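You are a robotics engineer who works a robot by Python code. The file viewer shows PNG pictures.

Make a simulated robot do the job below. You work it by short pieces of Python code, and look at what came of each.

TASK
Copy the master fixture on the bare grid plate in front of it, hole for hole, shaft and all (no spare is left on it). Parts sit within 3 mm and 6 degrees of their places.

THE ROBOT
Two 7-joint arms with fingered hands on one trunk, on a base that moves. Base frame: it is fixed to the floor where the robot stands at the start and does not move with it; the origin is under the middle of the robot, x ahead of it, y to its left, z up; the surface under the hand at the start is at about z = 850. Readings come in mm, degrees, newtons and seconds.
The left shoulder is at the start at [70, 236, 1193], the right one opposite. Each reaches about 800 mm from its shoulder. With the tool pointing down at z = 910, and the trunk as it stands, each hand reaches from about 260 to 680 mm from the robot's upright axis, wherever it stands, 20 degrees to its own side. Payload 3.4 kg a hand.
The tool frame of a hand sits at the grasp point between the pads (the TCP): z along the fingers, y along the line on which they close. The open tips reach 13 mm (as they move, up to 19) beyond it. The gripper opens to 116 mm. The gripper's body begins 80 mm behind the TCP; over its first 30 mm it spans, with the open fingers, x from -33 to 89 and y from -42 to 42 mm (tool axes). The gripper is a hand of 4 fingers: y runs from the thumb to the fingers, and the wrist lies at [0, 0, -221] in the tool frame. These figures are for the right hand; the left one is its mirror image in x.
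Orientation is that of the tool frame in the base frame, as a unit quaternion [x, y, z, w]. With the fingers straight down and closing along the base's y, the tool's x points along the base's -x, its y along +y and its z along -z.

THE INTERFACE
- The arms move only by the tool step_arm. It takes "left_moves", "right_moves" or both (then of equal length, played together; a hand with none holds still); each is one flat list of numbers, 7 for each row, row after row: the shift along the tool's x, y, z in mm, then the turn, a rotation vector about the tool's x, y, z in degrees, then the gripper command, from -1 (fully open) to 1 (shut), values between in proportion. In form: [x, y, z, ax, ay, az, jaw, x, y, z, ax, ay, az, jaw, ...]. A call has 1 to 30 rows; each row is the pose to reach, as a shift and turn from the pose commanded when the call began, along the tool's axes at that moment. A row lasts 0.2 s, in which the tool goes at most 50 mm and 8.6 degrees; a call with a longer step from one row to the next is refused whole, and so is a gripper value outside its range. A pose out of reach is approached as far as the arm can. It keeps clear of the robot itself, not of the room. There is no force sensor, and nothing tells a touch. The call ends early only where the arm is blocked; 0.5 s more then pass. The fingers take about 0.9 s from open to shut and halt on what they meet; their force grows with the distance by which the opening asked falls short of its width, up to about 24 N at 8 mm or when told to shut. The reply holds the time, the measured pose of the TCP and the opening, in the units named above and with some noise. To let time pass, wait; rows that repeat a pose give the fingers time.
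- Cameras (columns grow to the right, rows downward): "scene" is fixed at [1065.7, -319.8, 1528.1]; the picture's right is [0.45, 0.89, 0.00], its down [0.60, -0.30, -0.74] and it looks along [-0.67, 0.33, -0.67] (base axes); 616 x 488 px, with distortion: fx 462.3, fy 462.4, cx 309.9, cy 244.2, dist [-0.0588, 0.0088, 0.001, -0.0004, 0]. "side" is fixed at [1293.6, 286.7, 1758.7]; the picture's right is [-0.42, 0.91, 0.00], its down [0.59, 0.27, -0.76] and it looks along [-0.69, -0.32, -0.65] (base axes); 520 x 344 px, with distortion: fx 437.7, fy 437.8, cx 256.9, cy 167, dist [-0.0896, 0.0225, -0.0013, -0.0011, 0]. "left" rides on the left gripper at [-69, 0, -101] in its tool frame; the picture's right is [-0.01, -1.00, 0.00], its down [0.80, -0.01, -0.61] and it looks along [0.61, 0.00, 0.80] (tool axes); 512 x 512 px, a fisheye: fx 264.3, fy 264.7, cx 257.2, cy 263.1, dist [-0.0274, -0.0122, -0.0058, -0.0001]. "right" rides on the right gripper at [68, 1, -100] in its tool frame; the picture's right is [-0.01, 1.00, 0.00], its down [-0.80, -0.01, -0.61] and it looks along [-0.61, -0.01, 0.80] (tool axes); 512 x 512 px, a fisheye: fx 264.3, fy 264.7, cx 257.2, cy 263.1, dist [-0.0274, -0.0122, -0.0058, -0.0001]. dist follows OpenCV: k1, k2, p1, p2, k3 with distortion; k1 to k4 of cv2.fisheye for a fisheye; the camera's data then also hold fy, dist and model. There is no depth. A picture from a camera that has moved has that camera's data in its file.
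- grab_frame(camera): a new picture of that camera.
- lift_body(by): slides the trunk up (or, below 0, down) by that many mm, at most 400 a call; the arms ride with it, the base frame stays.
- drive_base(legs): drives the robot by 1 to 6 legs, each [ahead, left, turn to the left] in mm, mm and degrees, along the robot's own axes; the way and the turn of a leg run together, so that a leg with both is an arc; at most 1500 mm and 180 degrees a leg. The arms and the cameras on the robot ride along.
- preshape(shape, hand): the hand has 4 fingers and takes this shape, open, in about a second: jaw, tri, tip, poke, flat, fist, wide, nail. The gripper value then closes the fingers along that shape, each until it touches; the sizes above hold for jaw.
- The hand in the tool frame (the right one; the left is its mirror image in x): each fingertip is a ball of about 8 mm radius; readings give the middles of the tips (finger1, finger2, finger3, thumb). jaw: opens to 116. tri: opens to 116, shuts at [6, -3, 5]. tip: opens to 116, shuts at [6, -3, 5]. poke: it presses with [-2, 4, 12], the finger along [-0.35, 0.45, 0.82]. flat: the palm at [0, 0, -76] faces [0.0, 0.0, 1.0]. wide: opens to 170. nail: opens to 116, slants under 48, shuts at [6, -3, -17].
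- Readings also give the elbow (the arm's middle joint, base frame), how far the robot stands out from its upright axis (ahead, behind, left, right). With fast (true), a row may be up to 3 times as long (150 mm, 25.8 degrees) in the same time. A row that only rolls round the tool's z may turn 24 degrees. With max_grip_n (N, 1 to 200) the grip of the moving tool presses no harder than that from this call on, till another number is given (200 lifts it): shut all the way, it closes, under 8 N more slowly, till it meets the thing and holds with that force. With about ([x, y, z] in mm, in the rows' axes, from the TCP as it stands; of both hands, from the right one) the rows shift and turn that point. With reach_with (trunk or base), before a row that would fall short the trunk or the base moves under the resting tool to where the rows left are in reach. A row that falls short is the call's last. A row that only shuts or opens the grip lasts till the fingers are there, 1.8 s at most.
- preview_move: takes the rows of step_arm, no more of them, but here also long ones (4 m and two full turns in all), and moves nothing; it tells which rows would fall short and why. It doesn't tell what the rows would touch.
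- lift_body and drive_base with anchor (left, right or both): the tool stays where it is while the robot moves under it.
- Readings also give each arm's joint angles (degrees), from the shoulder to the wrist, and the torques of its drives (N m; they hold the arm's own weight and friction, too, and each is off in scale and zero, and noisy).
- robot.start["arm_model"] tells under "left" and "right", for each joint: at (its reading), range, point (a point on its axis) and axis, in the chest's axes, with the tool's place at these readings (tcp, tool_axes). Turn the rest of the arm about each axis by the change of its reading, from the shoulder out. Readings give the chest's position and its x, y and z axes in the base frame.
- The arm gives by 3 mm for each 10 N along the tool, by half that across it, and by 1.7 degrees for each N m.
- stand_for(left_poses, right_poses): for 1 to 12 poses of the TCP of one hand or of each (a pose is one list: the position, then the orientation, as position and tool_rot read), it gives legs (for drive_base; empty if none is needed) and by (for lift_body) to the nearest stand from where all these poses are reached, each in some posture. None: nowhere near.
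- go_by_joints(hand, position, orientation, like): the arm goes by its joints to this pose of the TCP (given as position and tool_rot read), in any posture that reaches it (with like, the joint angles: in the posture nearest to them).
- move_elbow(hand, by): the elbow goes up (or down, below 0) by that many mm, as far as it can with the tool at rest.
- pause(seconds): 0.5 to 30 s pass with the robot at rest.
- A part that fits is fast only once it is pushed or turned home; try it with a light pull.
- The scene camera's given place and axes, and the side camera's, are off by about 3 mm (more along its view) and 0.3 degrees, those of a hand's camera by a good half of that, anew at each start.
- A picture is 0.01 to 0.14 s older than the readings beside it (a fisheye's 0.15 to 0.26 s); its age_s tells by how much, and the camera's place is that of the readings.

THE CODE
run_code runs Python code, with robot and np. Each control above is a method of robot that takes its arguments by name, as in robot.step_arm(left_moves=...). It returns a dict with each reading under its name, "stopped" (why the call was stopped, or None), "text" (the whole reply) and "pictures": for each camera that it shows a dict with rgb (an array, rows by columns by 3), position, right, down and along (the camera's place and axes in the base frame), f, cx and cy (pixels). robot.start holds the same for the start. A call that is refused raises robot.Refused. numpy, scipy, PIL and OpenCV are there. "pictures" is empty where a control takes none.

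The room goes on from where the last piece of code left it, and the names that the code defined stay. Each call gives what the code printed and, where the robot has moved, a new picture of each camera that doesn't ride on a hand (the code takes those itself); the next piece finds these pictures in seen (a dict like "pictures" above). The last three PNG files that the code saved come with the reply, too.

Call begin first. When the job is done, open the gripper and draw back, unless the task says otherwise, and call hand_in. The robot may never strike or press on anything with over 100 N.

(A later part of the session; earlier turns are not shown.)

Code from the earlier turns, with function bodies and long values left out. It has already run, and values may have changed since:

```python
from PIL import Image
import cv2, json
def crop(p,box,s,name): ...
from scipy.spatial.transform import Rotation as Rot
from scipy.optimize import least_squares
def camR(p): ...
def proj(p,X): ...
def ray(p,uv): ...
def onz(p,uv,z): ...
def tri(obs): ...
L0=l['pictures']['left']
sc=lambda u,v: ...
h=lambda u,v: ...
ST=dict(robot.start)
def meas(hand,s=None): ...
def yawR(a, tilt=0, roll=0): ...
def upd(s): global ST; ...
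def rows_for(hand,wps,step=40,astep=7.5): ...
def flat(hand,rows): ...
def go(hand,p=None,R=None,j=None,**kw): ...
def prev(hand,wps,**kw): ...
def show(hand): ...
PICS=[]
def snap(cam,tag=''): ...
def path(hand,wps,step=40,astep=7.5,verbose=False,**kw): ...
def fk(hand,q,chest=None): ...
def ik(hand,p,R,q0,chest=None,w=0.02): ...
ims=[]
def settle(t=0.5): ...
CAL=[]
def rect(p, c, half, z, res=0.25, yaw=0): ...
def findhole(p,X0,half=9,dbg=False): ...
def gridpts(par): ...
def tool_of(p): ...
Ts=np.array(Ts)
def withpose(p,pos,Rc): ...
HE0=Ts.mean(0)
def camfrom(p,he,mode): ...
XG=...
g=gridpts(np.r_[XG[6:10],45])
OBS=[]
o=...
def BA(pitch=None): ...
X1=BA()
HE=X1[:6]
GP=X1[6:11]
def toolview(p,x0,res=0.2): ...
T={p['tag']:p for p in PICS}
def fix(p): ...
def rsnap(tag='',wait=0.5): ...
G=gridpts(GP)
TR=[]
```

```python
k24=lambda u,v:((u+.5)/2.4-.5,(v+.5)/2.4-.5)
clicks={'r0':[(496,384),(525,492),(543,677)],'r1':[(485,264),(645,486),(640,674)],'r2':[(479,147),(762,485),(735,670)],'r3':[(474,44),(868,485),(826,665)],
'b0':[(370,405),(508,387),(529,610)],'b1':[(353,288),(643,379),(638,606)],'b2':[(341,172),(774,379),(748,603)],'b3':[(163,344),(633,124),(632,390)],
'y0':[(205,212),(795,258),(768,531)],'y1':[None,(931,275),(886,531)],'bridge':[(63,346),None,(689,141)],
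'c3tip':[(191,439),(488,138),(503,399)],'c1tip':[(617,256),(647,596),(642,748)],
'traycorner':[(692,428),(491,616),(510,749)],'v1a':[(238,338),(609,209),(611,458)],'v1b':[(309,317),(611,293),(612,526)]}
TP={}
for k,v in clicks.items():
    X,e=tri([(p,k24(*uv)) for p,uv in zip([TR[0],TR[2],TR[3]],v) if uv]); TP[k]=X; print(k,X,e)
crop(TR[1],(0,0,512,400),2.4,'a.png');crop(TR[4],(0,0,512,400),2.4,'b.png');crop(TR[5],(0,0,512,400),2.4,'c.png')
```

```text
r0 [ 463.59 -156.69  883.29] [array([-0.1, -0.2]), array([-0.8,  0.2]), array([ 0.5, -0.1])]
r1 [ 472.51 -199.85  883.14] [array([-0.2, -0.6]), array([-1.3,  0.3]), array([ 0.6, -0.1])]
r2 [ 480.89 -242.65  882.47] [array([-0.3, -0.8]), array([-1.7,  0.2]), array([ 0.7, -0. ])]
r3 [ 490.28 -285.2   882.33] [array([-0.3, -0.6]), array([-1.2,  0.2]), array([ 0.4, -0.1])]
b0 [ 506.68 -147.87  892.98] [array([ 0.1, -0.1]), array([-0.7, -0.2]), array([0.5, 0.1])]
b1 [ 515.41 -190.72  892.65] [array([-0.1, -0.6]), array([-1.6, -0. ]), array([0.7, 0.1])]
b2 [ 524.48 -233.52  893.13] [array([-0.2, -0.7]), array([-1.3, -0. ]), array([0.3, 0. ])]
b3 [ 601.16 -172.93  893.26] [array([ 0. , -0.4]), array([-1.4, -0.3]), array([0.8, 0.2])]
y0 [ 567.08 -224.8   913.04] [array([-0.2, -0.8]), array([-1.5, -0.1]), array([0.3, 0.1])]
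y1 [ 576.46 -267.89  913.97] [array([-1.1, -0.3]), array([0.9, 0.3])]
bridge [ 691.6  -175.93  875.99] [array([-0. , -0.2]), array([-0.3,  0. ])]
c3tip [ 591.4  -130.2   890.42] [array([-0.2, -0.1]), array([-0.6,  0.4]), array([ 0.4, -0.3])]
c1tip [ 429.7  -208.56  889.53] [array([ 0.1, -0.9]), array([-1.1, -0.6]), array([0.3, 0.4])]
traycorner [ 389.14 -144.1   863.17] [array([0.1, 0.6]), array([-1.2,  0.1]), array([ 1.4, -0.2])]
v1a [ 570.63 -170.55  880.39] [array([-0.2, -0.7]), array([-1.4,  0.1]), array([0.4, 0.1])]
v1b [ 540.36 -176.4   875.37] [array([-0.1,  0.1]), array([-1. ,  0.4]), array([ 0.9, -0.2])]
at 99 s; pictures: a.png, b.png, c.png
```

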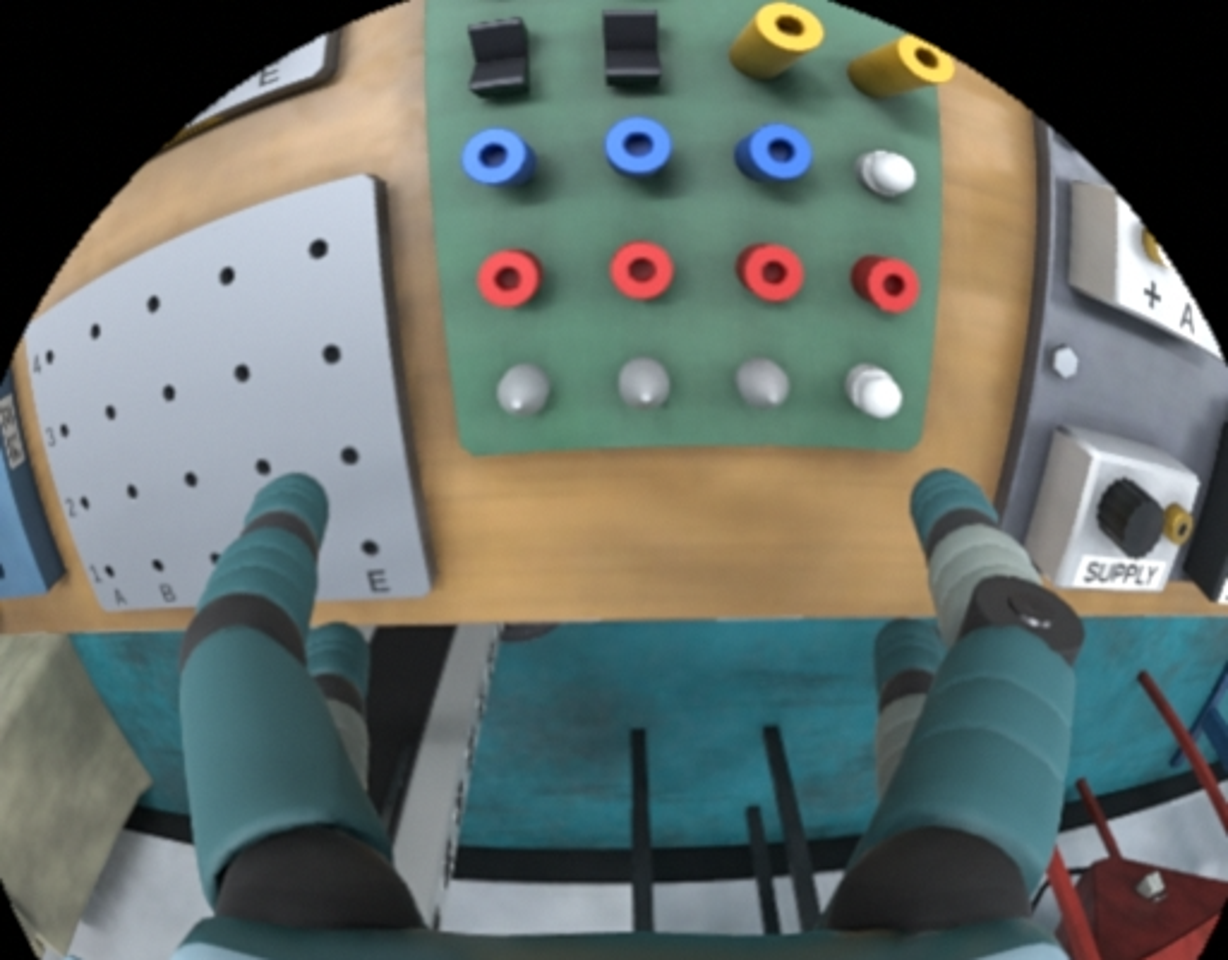

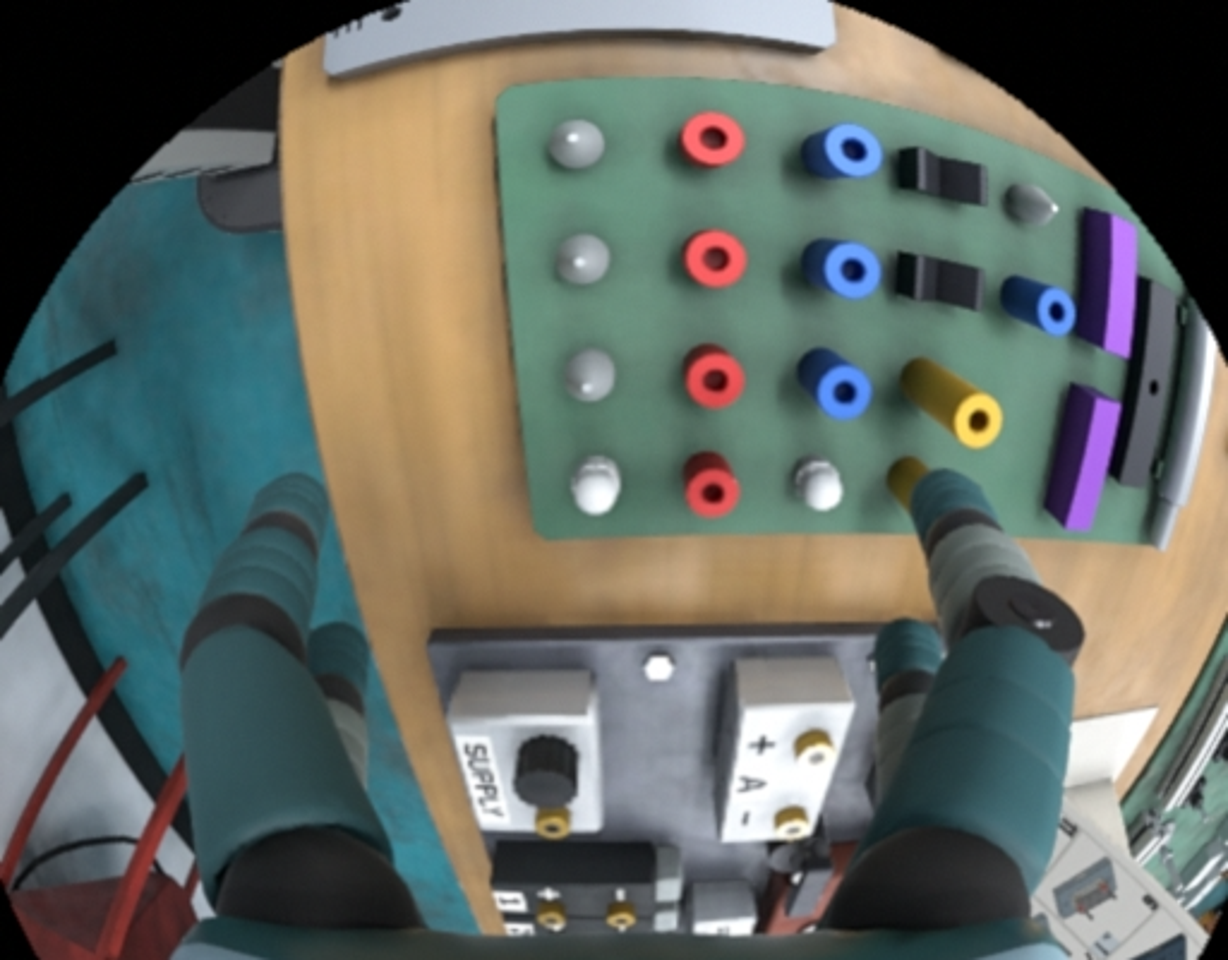

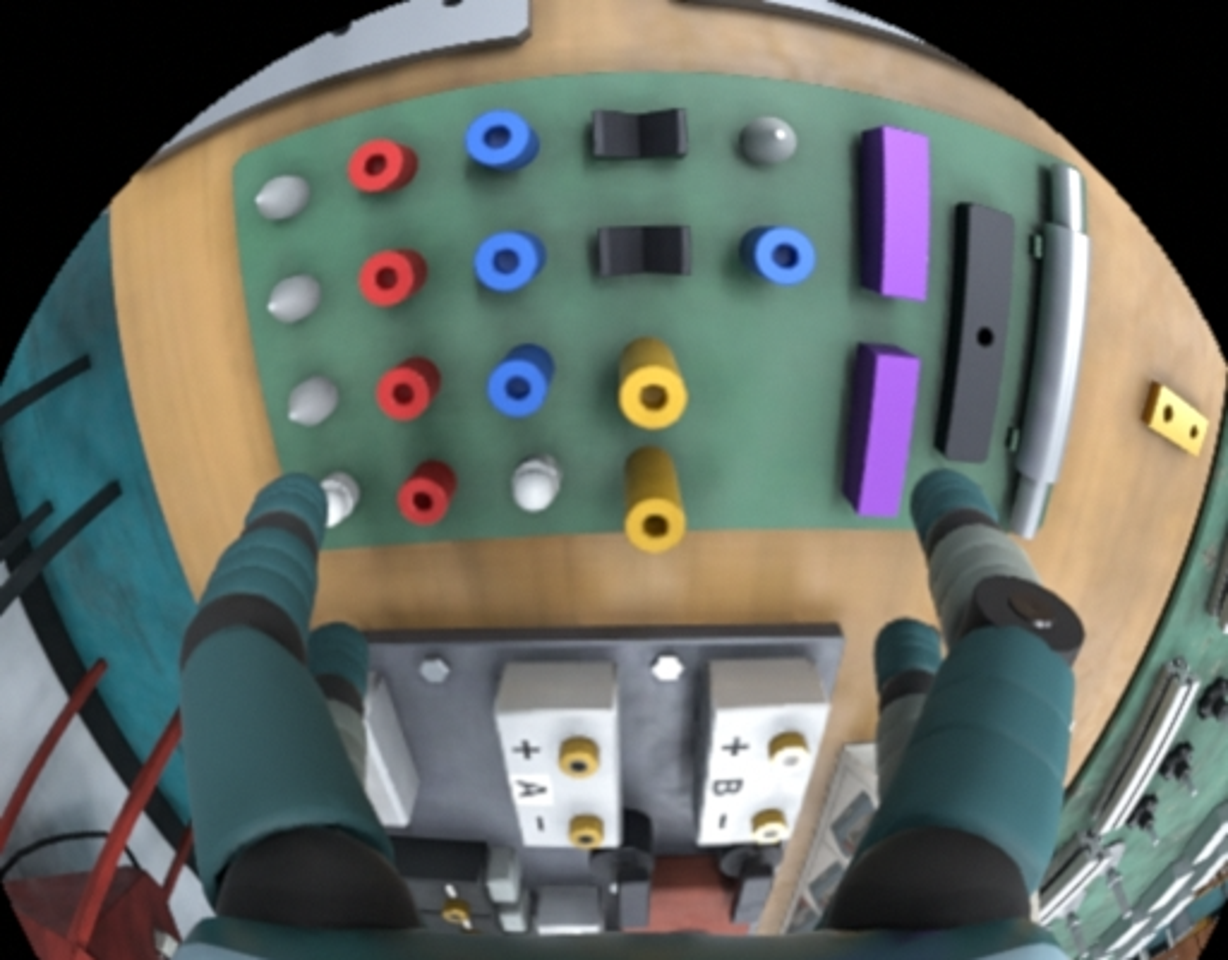

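```python
go('right',[450,-120,1020],yawR(280)); go('right',[400,-20,1000],yawR(280),0.5)
print(prev('left',[([400,200,1080],yawR(90,-45),None)]))
print(yawR(90,-45).as_matrix(), yawR(90,45).as_matrix())
```

```text
left hand would fall short: row 7 (row 7: the arm would meet the other arm; short by 6.0 mm and 4.0 degrees; the last pose is in reach with the trunk moved by -50.0 mm; with reach_with the robot looks for a place from which the rows are in reach)
left fingertips at the last pose, as now bent (base frame): [[333.0, 217.0, 1086.0], [333.0, 190.0, 1059.0], [465.0, 190.0, 1060.0], [465.0, 217.0, 1087.0]]
[[-0.   -1.    0.  ]
 [-0.71  0.    0.71]
 [-0.71  0.   -0.71]] [[-0.   -1.   -0.  ]
 [-0.71  0.   -0.71]
 [ 0.71  0.   -0.71]]
at 102 s; pictures: scene, side
```

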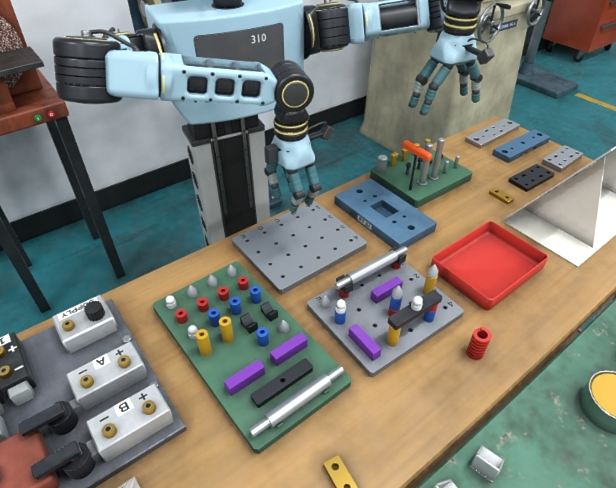

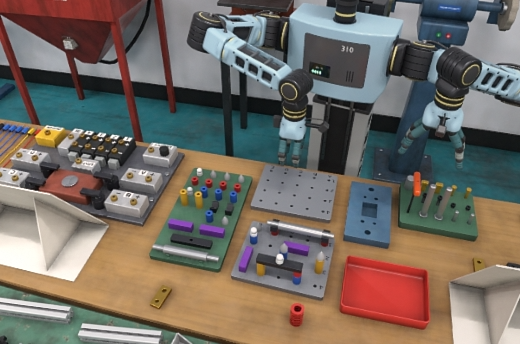

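```python
go('right',[400,0,1000],yawR(100),0.5)
t=prev('left',[([400,130,1030],yawR(95,45),None)]); print(t)
if 'every row' in t:
    go('left',[400,130,1030],yawR(95,45)); settle(); show('left'); show('right')
    LV=snap('left','viewright'); RV=rsnap('j0.5',0); crop(LV,(100,60,412,380),3.5,'a.png')
```

```text
every row is in reach
left fingertips at the last pose, as now bent (base frame): [[333.0, 134.0, 1009.0], [335.0, 108.0, 1036.0], [466.0, 119.0, 1037.0], [464.0, 146.0, 1010.0]]
left pos [ 400.1  131.7 1026.5] err [ 0.1  1.7 -3.5] rot err [-0.03 -0.17 -0.11] open 115.9 q [85.0, 76.4, -86.4, 125.1, -60.9, 55.0, 43.4]
right pos [401.1   0.4 998.7] err [ 1.1  0.4 -1.3] rot err [-0.1   0.24  0.07] open 27.7 q [125.9, 10.9, -120.8, 103.1, -57.0, 63.8, 64.3]
at 112 s; pictures: scene, side, a.png
```

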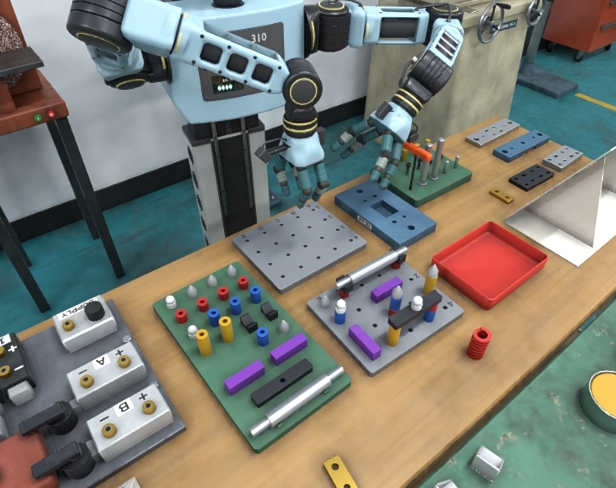

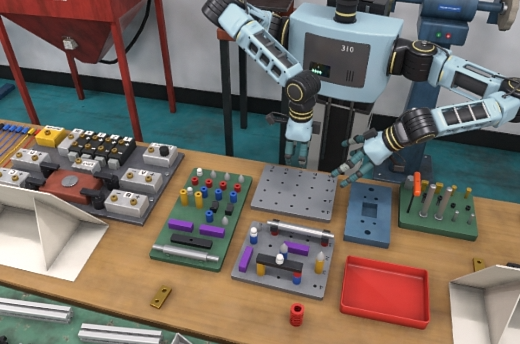

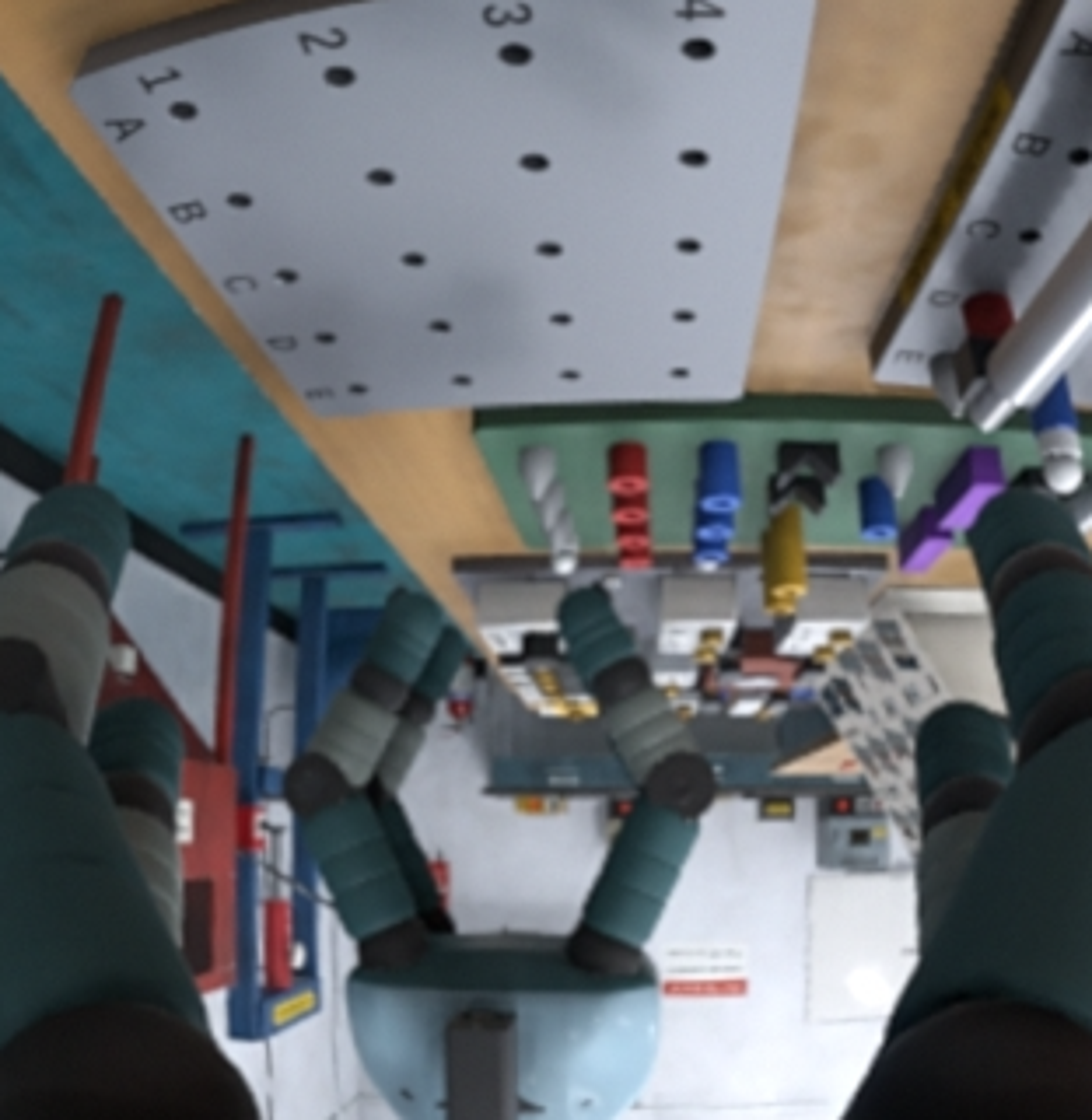

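```python
def planeview(p,o,ex,ey,xr,yr,res=0.2,grid=10,gam=0.7):
    Yv,Xv=np.meshgrid(np.arange(yr[0],yr[1],res),np.arange(xr[0],xr[1],res),indexing='ij')
    X=np.array(o)+Xv[...,None]*np.array(ex)+Yv[...,None]*np.array(ey)
    uv=proj(p,X.reshape(-1,3)).reshape(Xv.shape+(2,)).astype(np.float32)
    im=cv2.remap(p['rgb'],uv[...,0],uv[...,1],cv2.INTER_CUBIC); im=(255*(im/255.)**gam).astype(np.uint8)
    if grid:
        ov=im.copy()
        for v in range(-300,301,grid):
            cv2.line(ov,(int(round((v-xr[0])/res)),0),(int(round((v-xr[0])/res)),im.shape[0]),(255,255,0) if v==0 else (255,255,255),1)
            cv2.line(ov,(0,int(round((v-yr[0])/res))),(im.shape[1],int(round((v-yr[0])/res))),(255,255,0) if v==0 else (255,255,255),1)
        im=cv2.addWeighted(im,0.55,ov,0.45,0)
    return im
tp,tR=meas('right'); M=tR.as_matrix()
Image.fromarray(planeview(LV,tp+M[:,0]*-19,M[:,1],M[:,2],(-80,80),(-100,30),0.15)).save('a.png')
print(ST['right_fingertips'])
```

```text
[[19.0, 22.3, 5.1], [-19.7, 23.1, 5.7], [-19.4, -22.7, 5.1], [19.6, -23.6, 4.3]]
at 112 s; pictures: a.png
```

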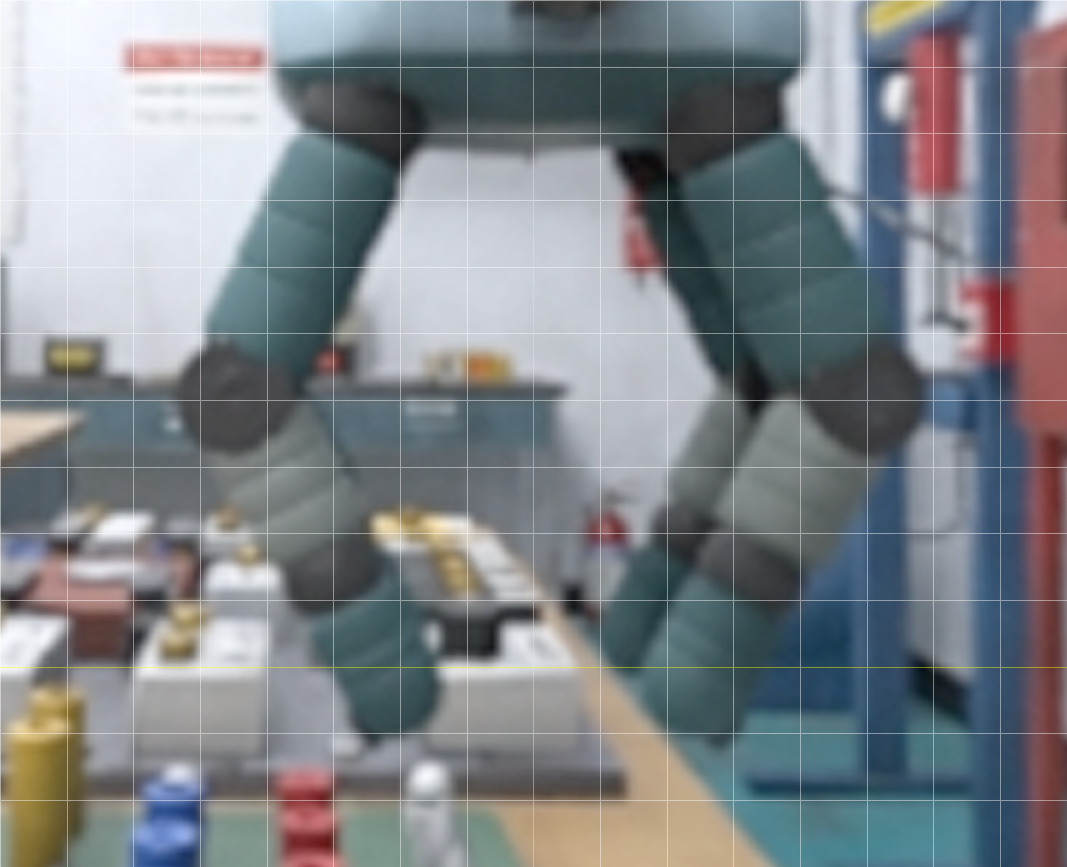

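```python
go('left',[400,280,1060],yawR(95,45))
go('right',[400,-120,1000],yawR(10),-1)
go('right',[440,-262,955],yawR(12,-30)); CU1=rsnap('cu1'); show('right')
go('right',[440,-200,1000],yawR(100,0))
go('right',[555,-215,1000],yawR(170,0))
go('right',[555,-185,975],yawR(282,-15)); CU2=rsnap('cu2'); show('right')
crop(CU1,(100,60,412,380),3.5,'a.png');crop(CU2,(100,20,412,340),3.5,'b.png')
```

```text
right pos [ 440.6 -262.8  954.9] err [ 0.6 -0.8 -0.1] rot err [ 0.03 -0.05 -0.11] open 116.1 q [122.9, 83.0, -133.2, 136.6, -117.7, 58.3, 138.9]
right pos [ 555.  -185.1  975.8] err [ 0.  -0.1  0.8] rot err [ 0.15 -0.2   0.06] open 116.1 q [103.6, 27.3, -109.7, 79.4, -87.6, 88.2, -141.9]
at 129 s; pictures: scene, side, a.png, b.png
```

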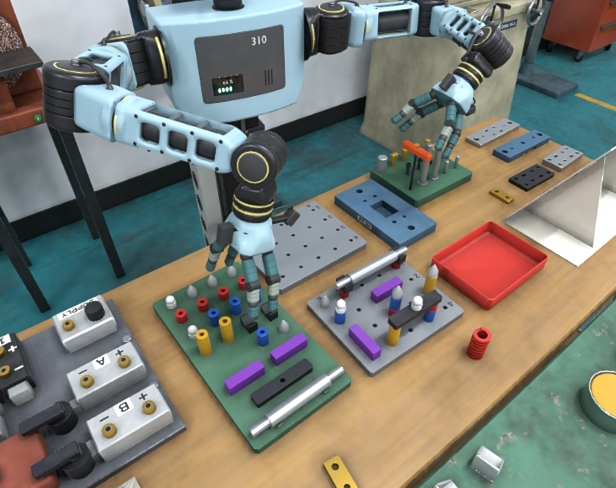

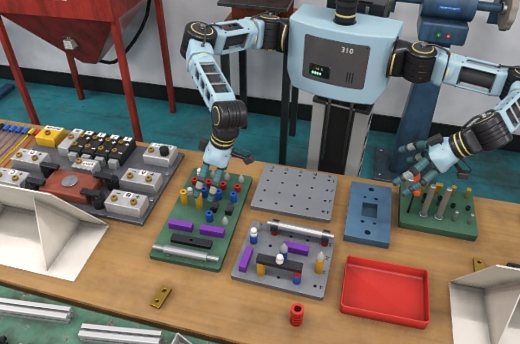

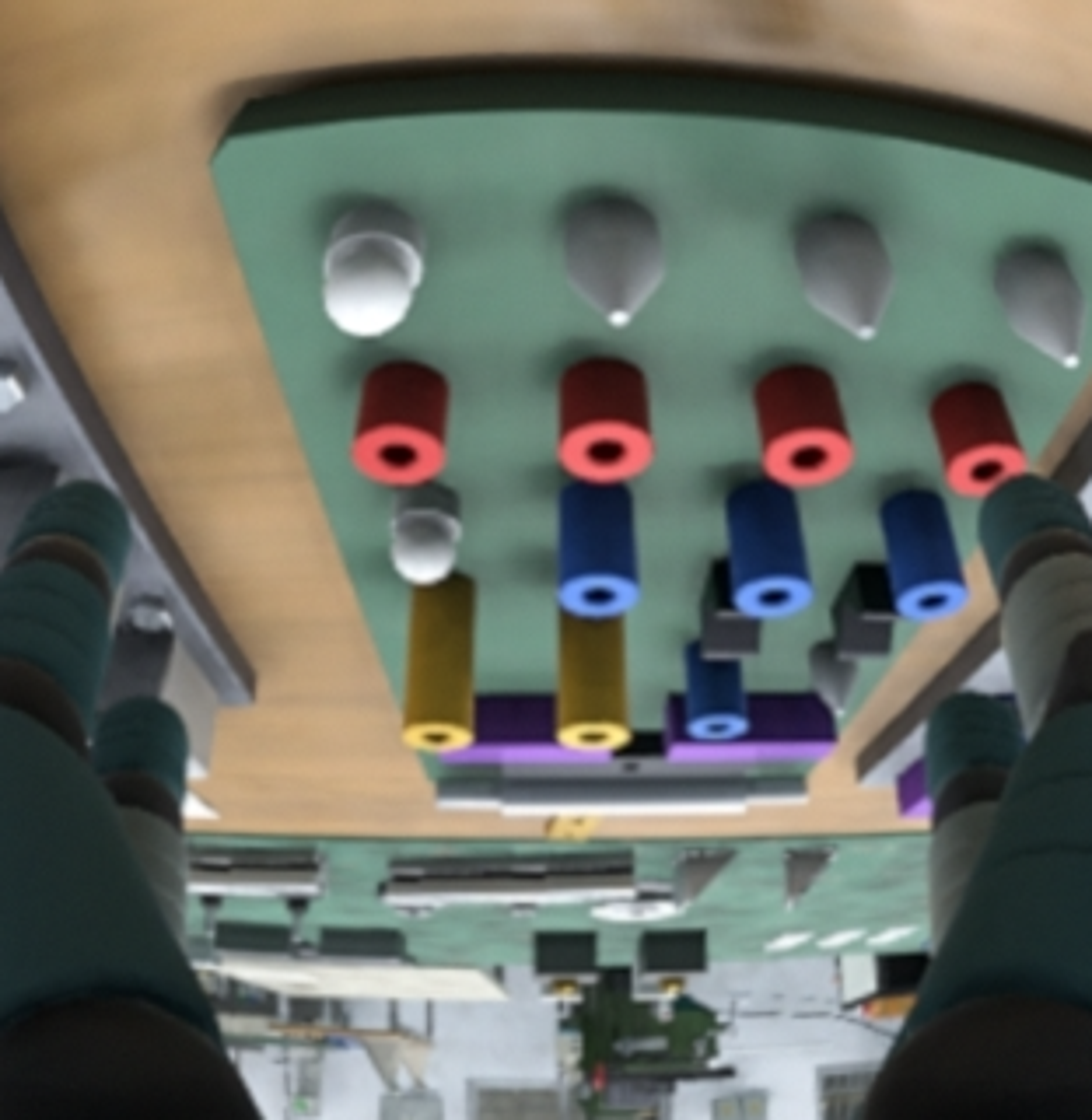

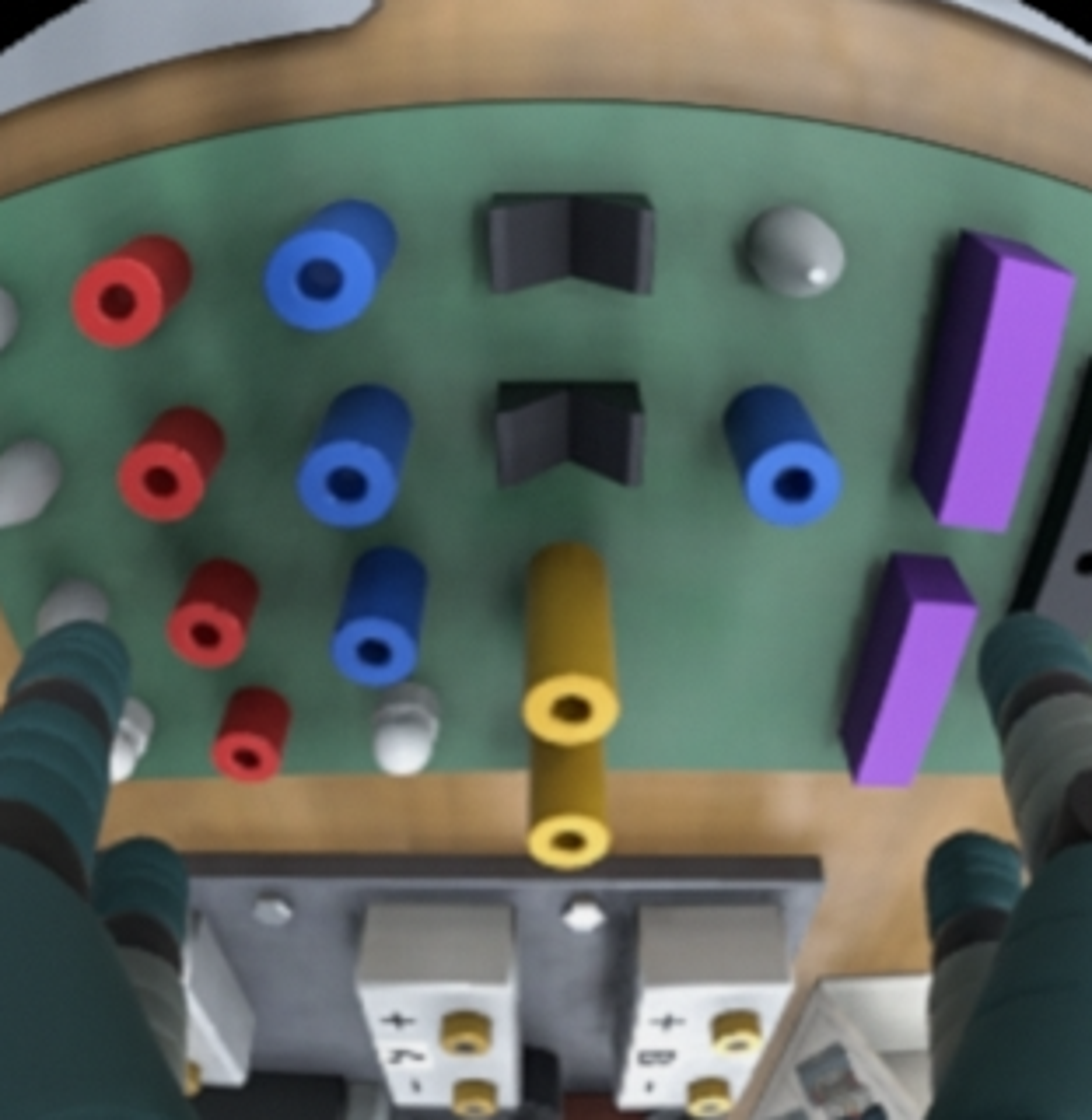

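```python
idx={'r0':(1,0),'r1':(1,1),'r2':(1,2),'r3':(1,3),'b0':(2,0),'b1':(2,1),'b2':(2,2),'b3':(4,1),'y0':(3,2),'y1':(3,3)}
def tpos(x,j,i): 
    cs,sn=np.cos(np.radians(x[2])),np.sin(np.radians(x[2])); return np.array([x[0]+x[3]*(j*cs+i*sn),x[1]+x[3]*(j*sn-i*cs)])
r_=least_squares(lambda x:np.concatenate([tpos(x,*idx[k])-TP[k][:2] for k in idx]),[420,-165,11,44]); TG=r_.x; print(TG,np.abs(r_.fun).max())
ZT=863.5
def circ(c,r,ax=(0,0,1),n=48):
    ax=np.array(ax,float); ax/=np.linalg.norm(ax); e1=np.cross(ax,[1,0,0] if abs(ax[0])<.9 else [0,1,0]); e1/=np.linalg.norm(e1); e2=np.cross(ax,e1)
    t=np.linspace(0,2*np.pi,n); return np.array(c)+r*(np.cos(t)[:,None]*e1+np.sin(t)[:,None]*e2)
def seg(a,b,n=8): return np.linspace(a,b,n)
def overlay(p,lines,center=None,half=60,s=6,col=(0,255,0),gam=0.8,box=None):
    if box is None:
        uv=proj(p,center)[0]; box=(int(uv[0]-half),int(uv[1]-half),int(uv[0]+half),int(uv[1]+half))
    im=Image.fromarray(p['rgb']).crop(box); im=np.array(im.resize((int(im.width*s),int(im.height*s)),Image.BICUBIC)); im=(255*(im/255.)**gam).astype(np.uint8)
    for L in lines:
        c=col
        if isinstance(L,tuple): L,c=L
        uv=(proj(p,L)+.5-np.array(box[:2]))*s-.5
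        cv2.polylines(im,[np.round(uv*16).astype(np.int32)],False,c,1,cv2.LINE_AA,4)
    return im
def T3(j,i,z=0): return np.r_[tpos(TG,j,i),ZT+z]
def vlines(c,yaw,L=30,W=16,H=18,Hc=8,fl=2):
    Rz=Rot.from_euler('z',yaw,degrees=True); prof=[(-L/2,0),(-L/2,H),(-L/2+fl,H),(0,Hc),(L/2-fl,H),(L/2,H),(L/2,0),(-L/2,0)]
    out=[]
    for w in(-W/2,W/2):
        out.append(np.vstack([seg(c+Rz.apply([a[0],w,a[1]]),c+Rz.apply([b[0],w,b[1]])) for a,b in zip(prof[:-1],prof[1:])]))
    for a in prof[:-1]: out.append(seg(c+Rz.apply([a[0],-W/2,a[1]]),c+Rz.apply([a[0],W/2,a[1]])))
    return out
def boxlines(c,yaw,L,W,H):
    Rz=Rot.from_euler('z',yaw,degrees=True); out=[]; pts=[(-1,-1),(-1,1),(1,1),(1,-1),(-1,-1)]
    for z in(0,H): out.append(np.vstack([seg(c+Rz.apply([a[0]*L/2,a[1]*W/2,z]),c+Rz.apply([b[0]*L/2,b[1]*W/2,z]),16) for a,b in zip(pts[:-1],pts[1:])]))
    for a in pts[:-1]: out.append(seg(c+Rz.apply([a[0]*L/2,a[1]*W/2,0]),c+Rz.apply([a[0]*L/2,a[1]*W/2,H])))
    return out
L=[]
for i in(2,3): L+=[circ(T3(1,i),10),circ(T3(1,i,20),10),circ(T3(1,i,20),4)]
L+=[circ(T3(0,2),9),circ(T3(0,2,10),9),circ(T3(0,2,26),1.5),circ(T3(0,3),9),circ(T3(0,3,10),9),circ(T3(0,3,18),8,T3(0,3,18)-CU1['position'])]
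Image.fromarray(overlay(CU1,L,T3(.5,2.5,10),62,8)).save('a.png')
L=vlines(T3(3,0),TG[2])+vlines(T3(3,1),TG[2])+[circ(T3(4,0),9),circ(T3(4,0,26),1.5),circ(T3(4,1),10),circ(T3(4,1,30),10)]
Image.fromarray(overlay(CU2,L,T3(3.4,.5,10),62,8,gam=.6)).save('b.png')
```

```text
[ 420.66 -165.59   11.7    43.84] 0.47644803122841495
at 129 s; pictures: a.png, b.png
```

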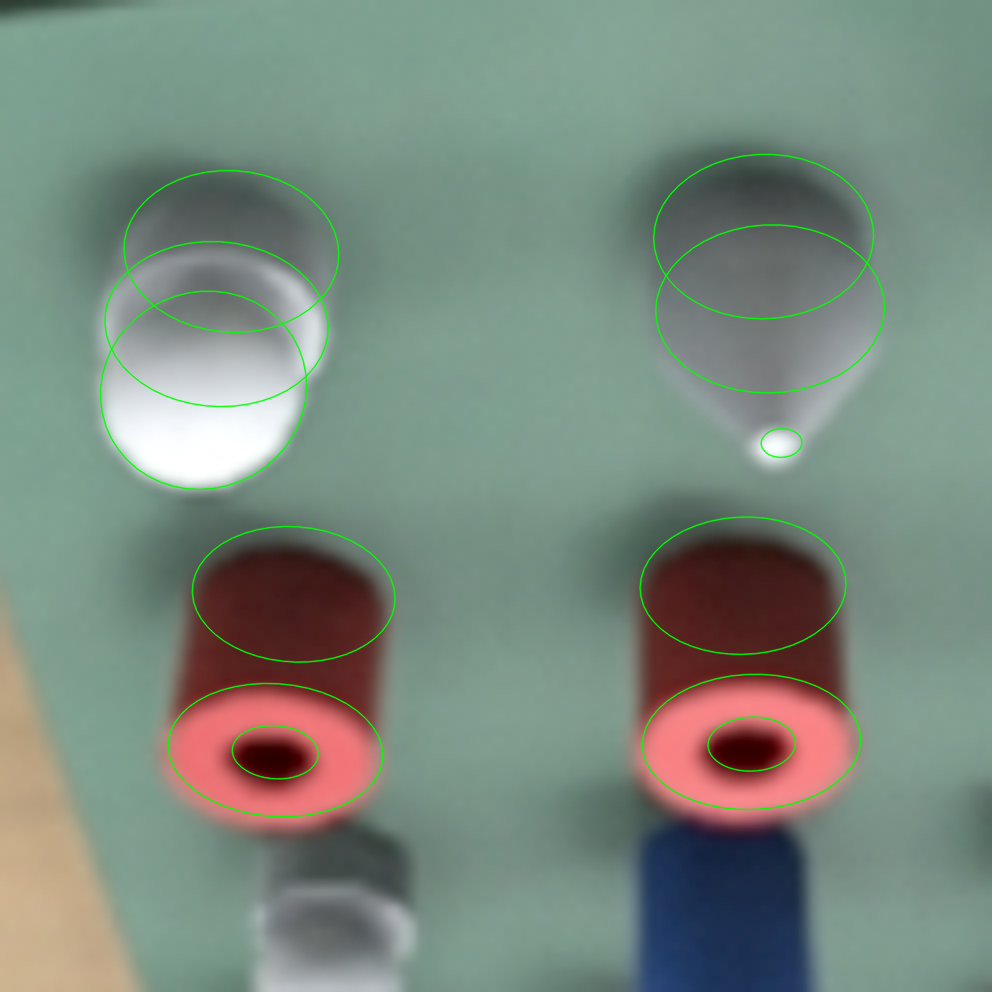

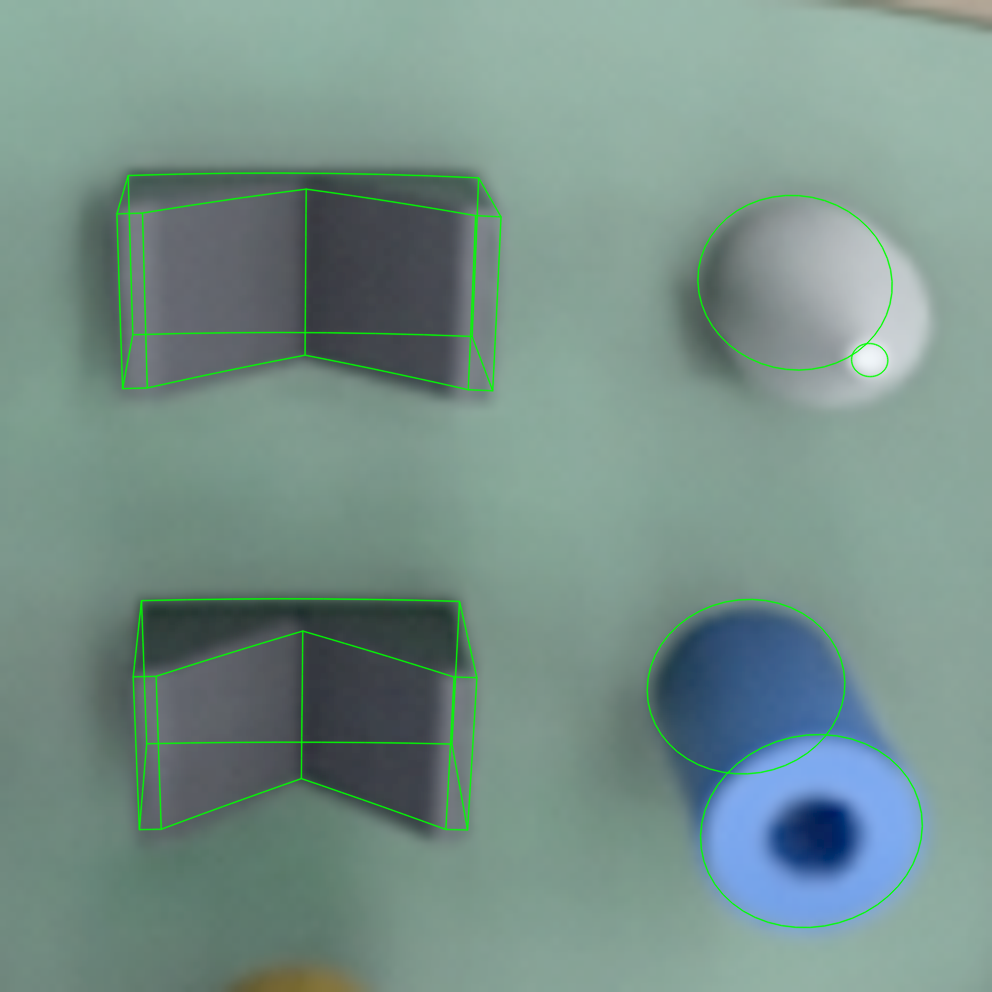

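```python
ZT=864.3
go('right',[600,-185,1000],yawR(192,0)); CU3=rsnap('cu3'); show('right')
go('right',[630,-175,975],yawR(192,-20)); CU4=rsnap('cu4'); show('right')
go('right',[600,-185,1000],yawR(192,0))
ey=np.array([np.sin(np.radians(TG[2])),-np.cos(np.radians(TG[2])),0]); ex=np.array([np.cos(np.radians(TG[2])),np.sin(np.radians(TG[2])),0])
o=T3(5,1.5)
ims=[planeview(p,o+[0,0,z],ey,-ex,(-100,100),(-105,25),0.2) for p,z in[(CU4,16),(CU4,10)]]
Image.fromarray(np.vstack(ims)).save('a.png')
crop(CU4,(60,0,452,320),3,'b.png')
```

```text
right pos [ 601.3 -184.9  999. ] err [ 1.3  0.1 -1. ] rot err [ 0.   -0.    0.06] open 116.1 q [101.4, 24.7, -105.3, 59.0, -75.8, 86.3, -69.6]
!! right hand out of reach, approached as far as the arm can row 2 (row 2: the arm is stretched; short by 9.0 mm and 5.0 degrees)
Traceback (most recent call last):
  File "code22", line 4, in <module>
    go('right',[630,-175,975],yawR(192,-20)); CU4=rsnap('cu4'); show('right')
    ~~^^^^^^^^^^^^^^^^^^^^^^^^^^^^^^^^^^^^^^
  File "code3", line 43, in go
    def go(hand,p=None,R=None,j=None,**kw): return path(hand,[(p,R,j)],**kw)
                                                   ~~~~^^^^^^^^^^^^^^^^^^^^^
  File "code6", line 12, in path
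    CMD[hand]=meas(hand); raise RuntimeError('move cut short')
                          ^^^^^^^^^^^^^^^^^^^^^^^^^^^^^^^^^^^^
RuntimeError: move cut short
at 134 s; pictures: scene, side
```

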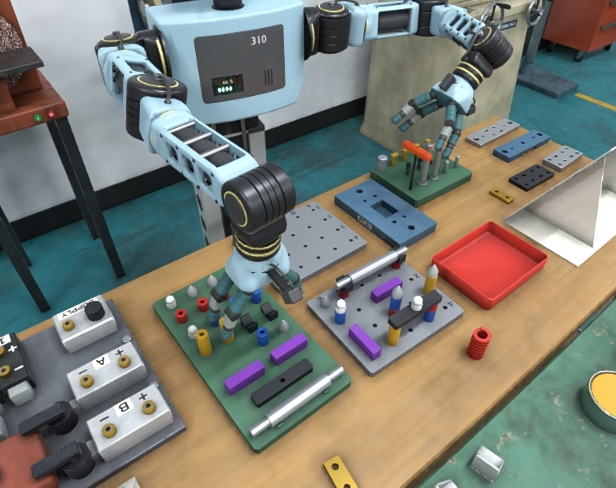

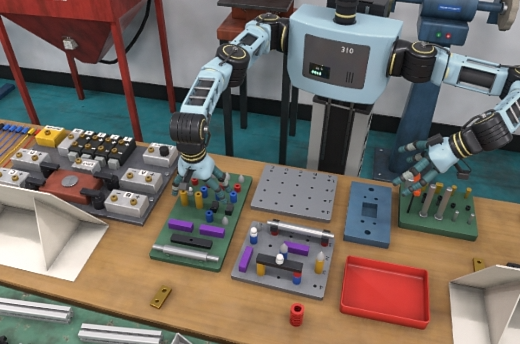

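```python
go('right',[560,-185,1010],yawR(192,0)); show('right')
ey=np.array([np.sin(np.radians(TG[2])),-np.cos(np.radians(TG[2])),0]); ex=np.array([np.cos(np.radians(TG[2])),np.sin(np.radians(TG[2])),0])
o=T3(5,1.5)
ims=[planeview(p,o+[0,0,z],ey,-ex,(-100,100),(-105,25),0.2) for p,z in[(CU3,16),(CU3,11)]]
Image.fromarray(np.vstack(ims)).save('a.png')
# master grid from pictures
M3=fix(T['master3']); M4=fix(T['master4'])
k3=lambda u,v,x0,y0:(x0+(u+.5)/3-.5,y0+(v+.5)/3-.5)
mh={'C1':[(656,511),(654,570)],'B1':[(770,513),(785,570)],'D3':[(546,682),(532,725)],'B3':[(742,684),(746,726)],'A4':[(816,750),(824,777)]}
MH={k:(onz(M3,k3(*v[0],56,60),864.5)[0]+onz(M4,k3(*v[1],56,100),864.5)[0])/2 for k,v in mh.items()}
r_=least_squares(lambda x:np.concatenate([gridpts([x[0],x[1],864.5,x[2],45])[k]-MH[k] for k in MH]),[520,110,10]); print(r_.x,np.abs(r_.fun).max())
MG=gridpts([r_.x[0],r_.x[1],864.5,r_.x[2],45]); MYAW=r_.x[2]
```

```text
right pos [ 557.2 -184.1 1011. ] err [-2.8  0.9  1. ] rot err [-0.13  0.1   0.06] open 116.1 q [106.3, 33.2, -107.0, 76.7, -75.2, 85.6, -61.1]
[542.55 139.66   8.44] 1.672782302028132
at 135 s; pictures: scene, side, a.png
```

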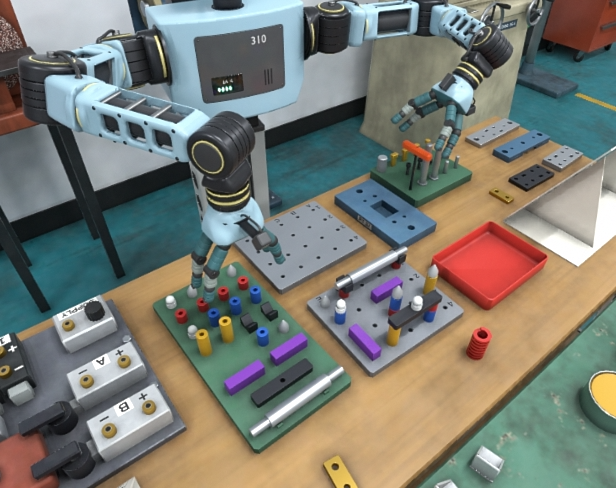

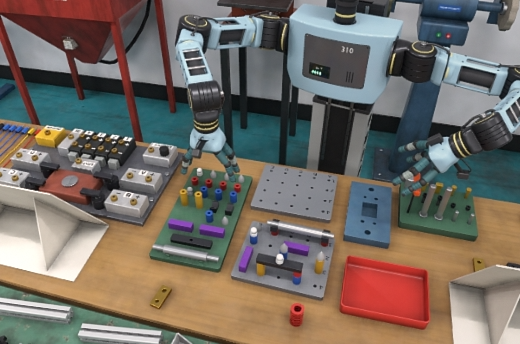

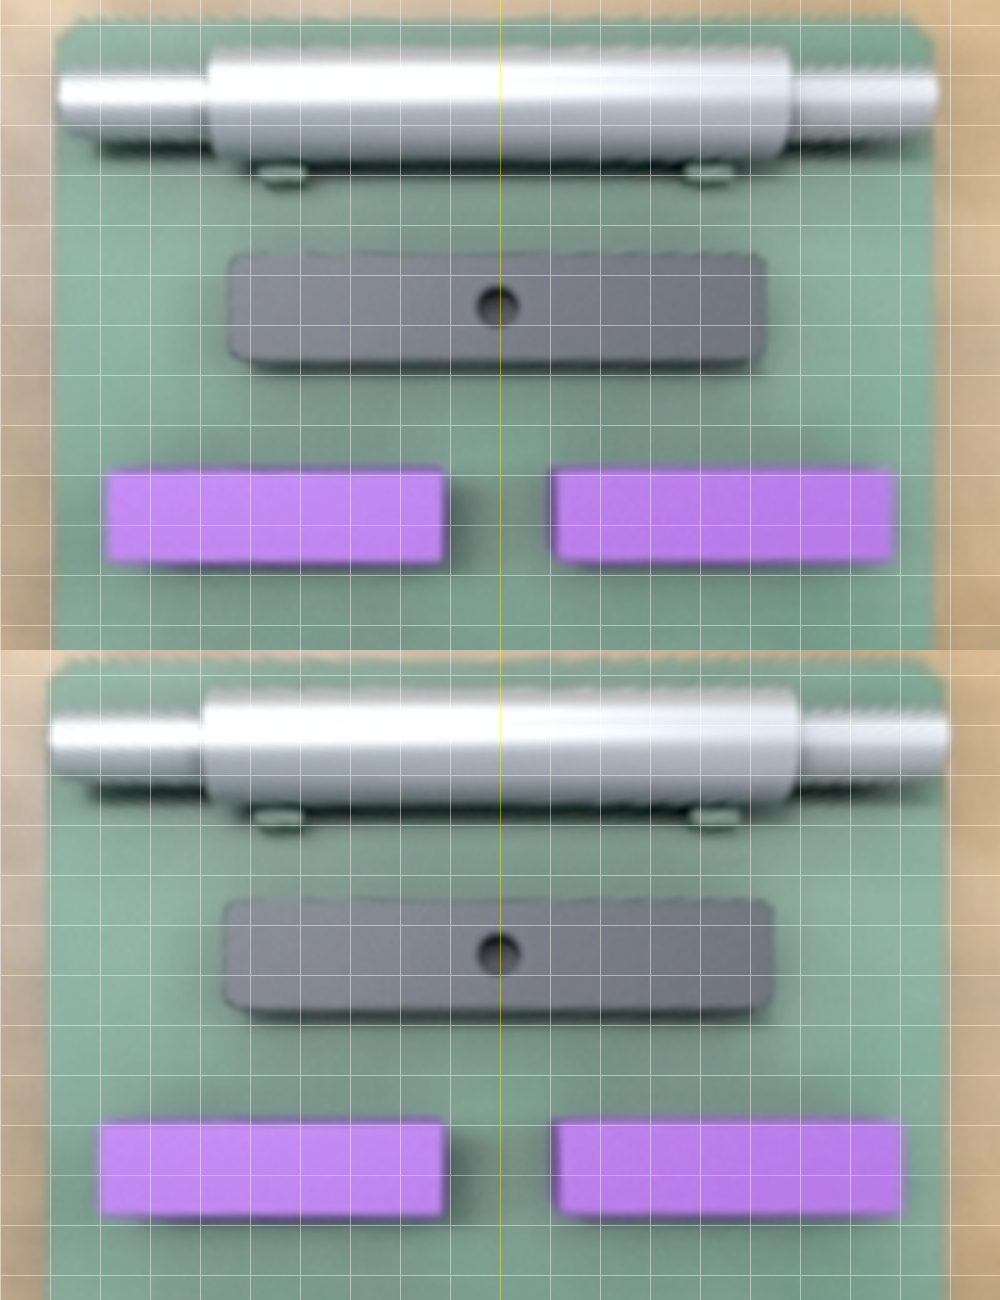

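```python
ZP=864.5
def finger(yt):
    B=np.array([27.5,-83.]); Tt=np.array([yt,5.]); d=np.linalg.norm(Tt-B); L1,L2=47.,51.
    d=min(d,L1+L2-1e-3); a=(L1**2-L2**2+d*d)/(2*d); hh=np.sqrt(max(L1**2-a*a,0)); u=(Tt-B)/d; Pp=B+a*u+hh*np.array([u[1],-u[0]])
    pts=[np.r_[Tt+(Pp-Tt)*t,8.3+1.2*t] for t in np.linspace(0,1,12)]+[np.r_[Pp+(B-Pp)*t,10] for t in np.linspace(0.15,1,6)]
    return np.array(pts)
def handspheres(op_act,op_free,act=19):
    S=[]
    for x,op in((act,op_act),(-act,op_free)):
        f=finger(op/2+8)
        for sg in(1,-1): S.append(np.c_[np.full(len(f),x),sg*f[:,0],f[:,1],f[:,2]])
    for x in np.linspace(-25,81,10):
        for y in np.linspace(-34,34,7):
            if x<35 or abs(y)<25: S.append([[x,y,-87,9],[x,y,-105,9]])
    return np.vstack(S)
def sdf(o,X):
    if o[0]=='c':
        dr=np.hypot(X[:,0]-o[1][0],X[:,1]-o[1][1])-o[2]
    else:
        cs,sn=np.cos(np.radians(o[2][2])),np.sin(np.radians(o[2][2])); d=X[:,:2]-o[1][:2]
        a=np.abs(d[:,0]*cs+d[:,1]*sn)-o[2][0]/2; b=np.abs(-d[:,0]*sn+d[:,1]*cs)-o[2][1]/2
        dr=np.hypot(np.maximum(a,0),np.maximum(b,0))+np.minimum(np.maximum(a,b),0)
    dz=X[:,2]-o[3]
    return np.hypot(np.maximum(dr,0),np.maximum(dz,0))+np.minimum(np.maximum(dr,dz),0)
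HT={'r':20,'b':30,'y':50,'c':26,'w':26,'v':19,'p':20,'B':12,'S':23}
WD={'r':20,'b':20,'y':20,'c':18,'w':18,'v':16,'p':18,'B':22,'S':22}
def shape(kind,c,yaw=0):
    if kind in 'rby': return [('c',c,10,c[2]+HT[kind])]
    if kind=='c': return [('c',c,9,c[2]+14),('c',c,6,c[2]+21),('c',c,3,c[2]+26)]
    if kind=='w': return [('c',c,9,c[2]+22),('c',c,5,c[2]+26)]
    dims={'v':(30,16),'p':(18,66),'B':(22,110),'S':(22,180)}[kind]
    return [('b',c,(dims[0],dims[1],yaw),c[2]+HT[kind])]
TRAY={'c0':(0,0),'c1':(0,1),'c2':(0,2),'w0':(0,3),'r0':(1,0),'r1':(1,1),'r2':(1,2),'r3':(1,3),'b0':(2,0),'b1':(2,1),'b2':(2,2),'w1':(2,3),'v0':(3,0),'v1':(3,1),'y0':(3,2),'y1':(3,3),'c3':(4,0),'b3':(4,1),'p0':(5,.5),'p1':(5,2.5),'B0':(6,1.5),'S0':(7,1.5)}
def tray_world(): return {k:shape(k[0],T3(*v),TG[2]) for k,v in TRAY.items()}
FIX={'mA1':shape('v',MG['A1']+[0,0,20],MYAW),'mD1':shape('v',MG['D1']+[0,0,20],MYAW),'mS':shape('S',(MG['A1']+MG['D1'])/2+[0,0,28],MYAW),'mE1':shape('c',MG['E1']),'mE2':shape('w',MG['E2']+[0,0,30]),
 'mA3':shape('c',MG['A3']+[0,0,50]),'mC3':shape('c',MG['C3']+[0,0,50]),'mB':shape('B',MG['C4']+[0,0,50],MYAW),'mW':shape('w',MG['C4']+[0,0,62]),'mp':shape('p',(MG['E3']+MG['E4'])/2,MYAW+90)}
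# electrical board at the right, blue block at the left
print(onz(TR[5],[k24(365,630),k24(842,632),k24(497,712),k24(615,712)],865), onz(TR[5],[k24(497,712),k24(615,712)],905))
print(onz(L0,[h(210,254),h(345,200),h(410,455),h(290,478)],875))
```

```text
[[ 453.45 -368.51  865.  ]
 [ 683.64 -331.89  865.  ]
 [ 522.27 -411.87  865.  ]
 [ 583.19 -401.05  865.  ]] [[ 526.6  -370.98  905.  ]
 [ 577.09 -362.01  905.  ]]
[[479.44 295.46 875.  ]
 [501.86 177.2  875.  ]
 [288.96 143.15 875.  ]
 [267.8  258.44 875.  ]]
at 135 s; pictures: none, as the robot has not moved
```

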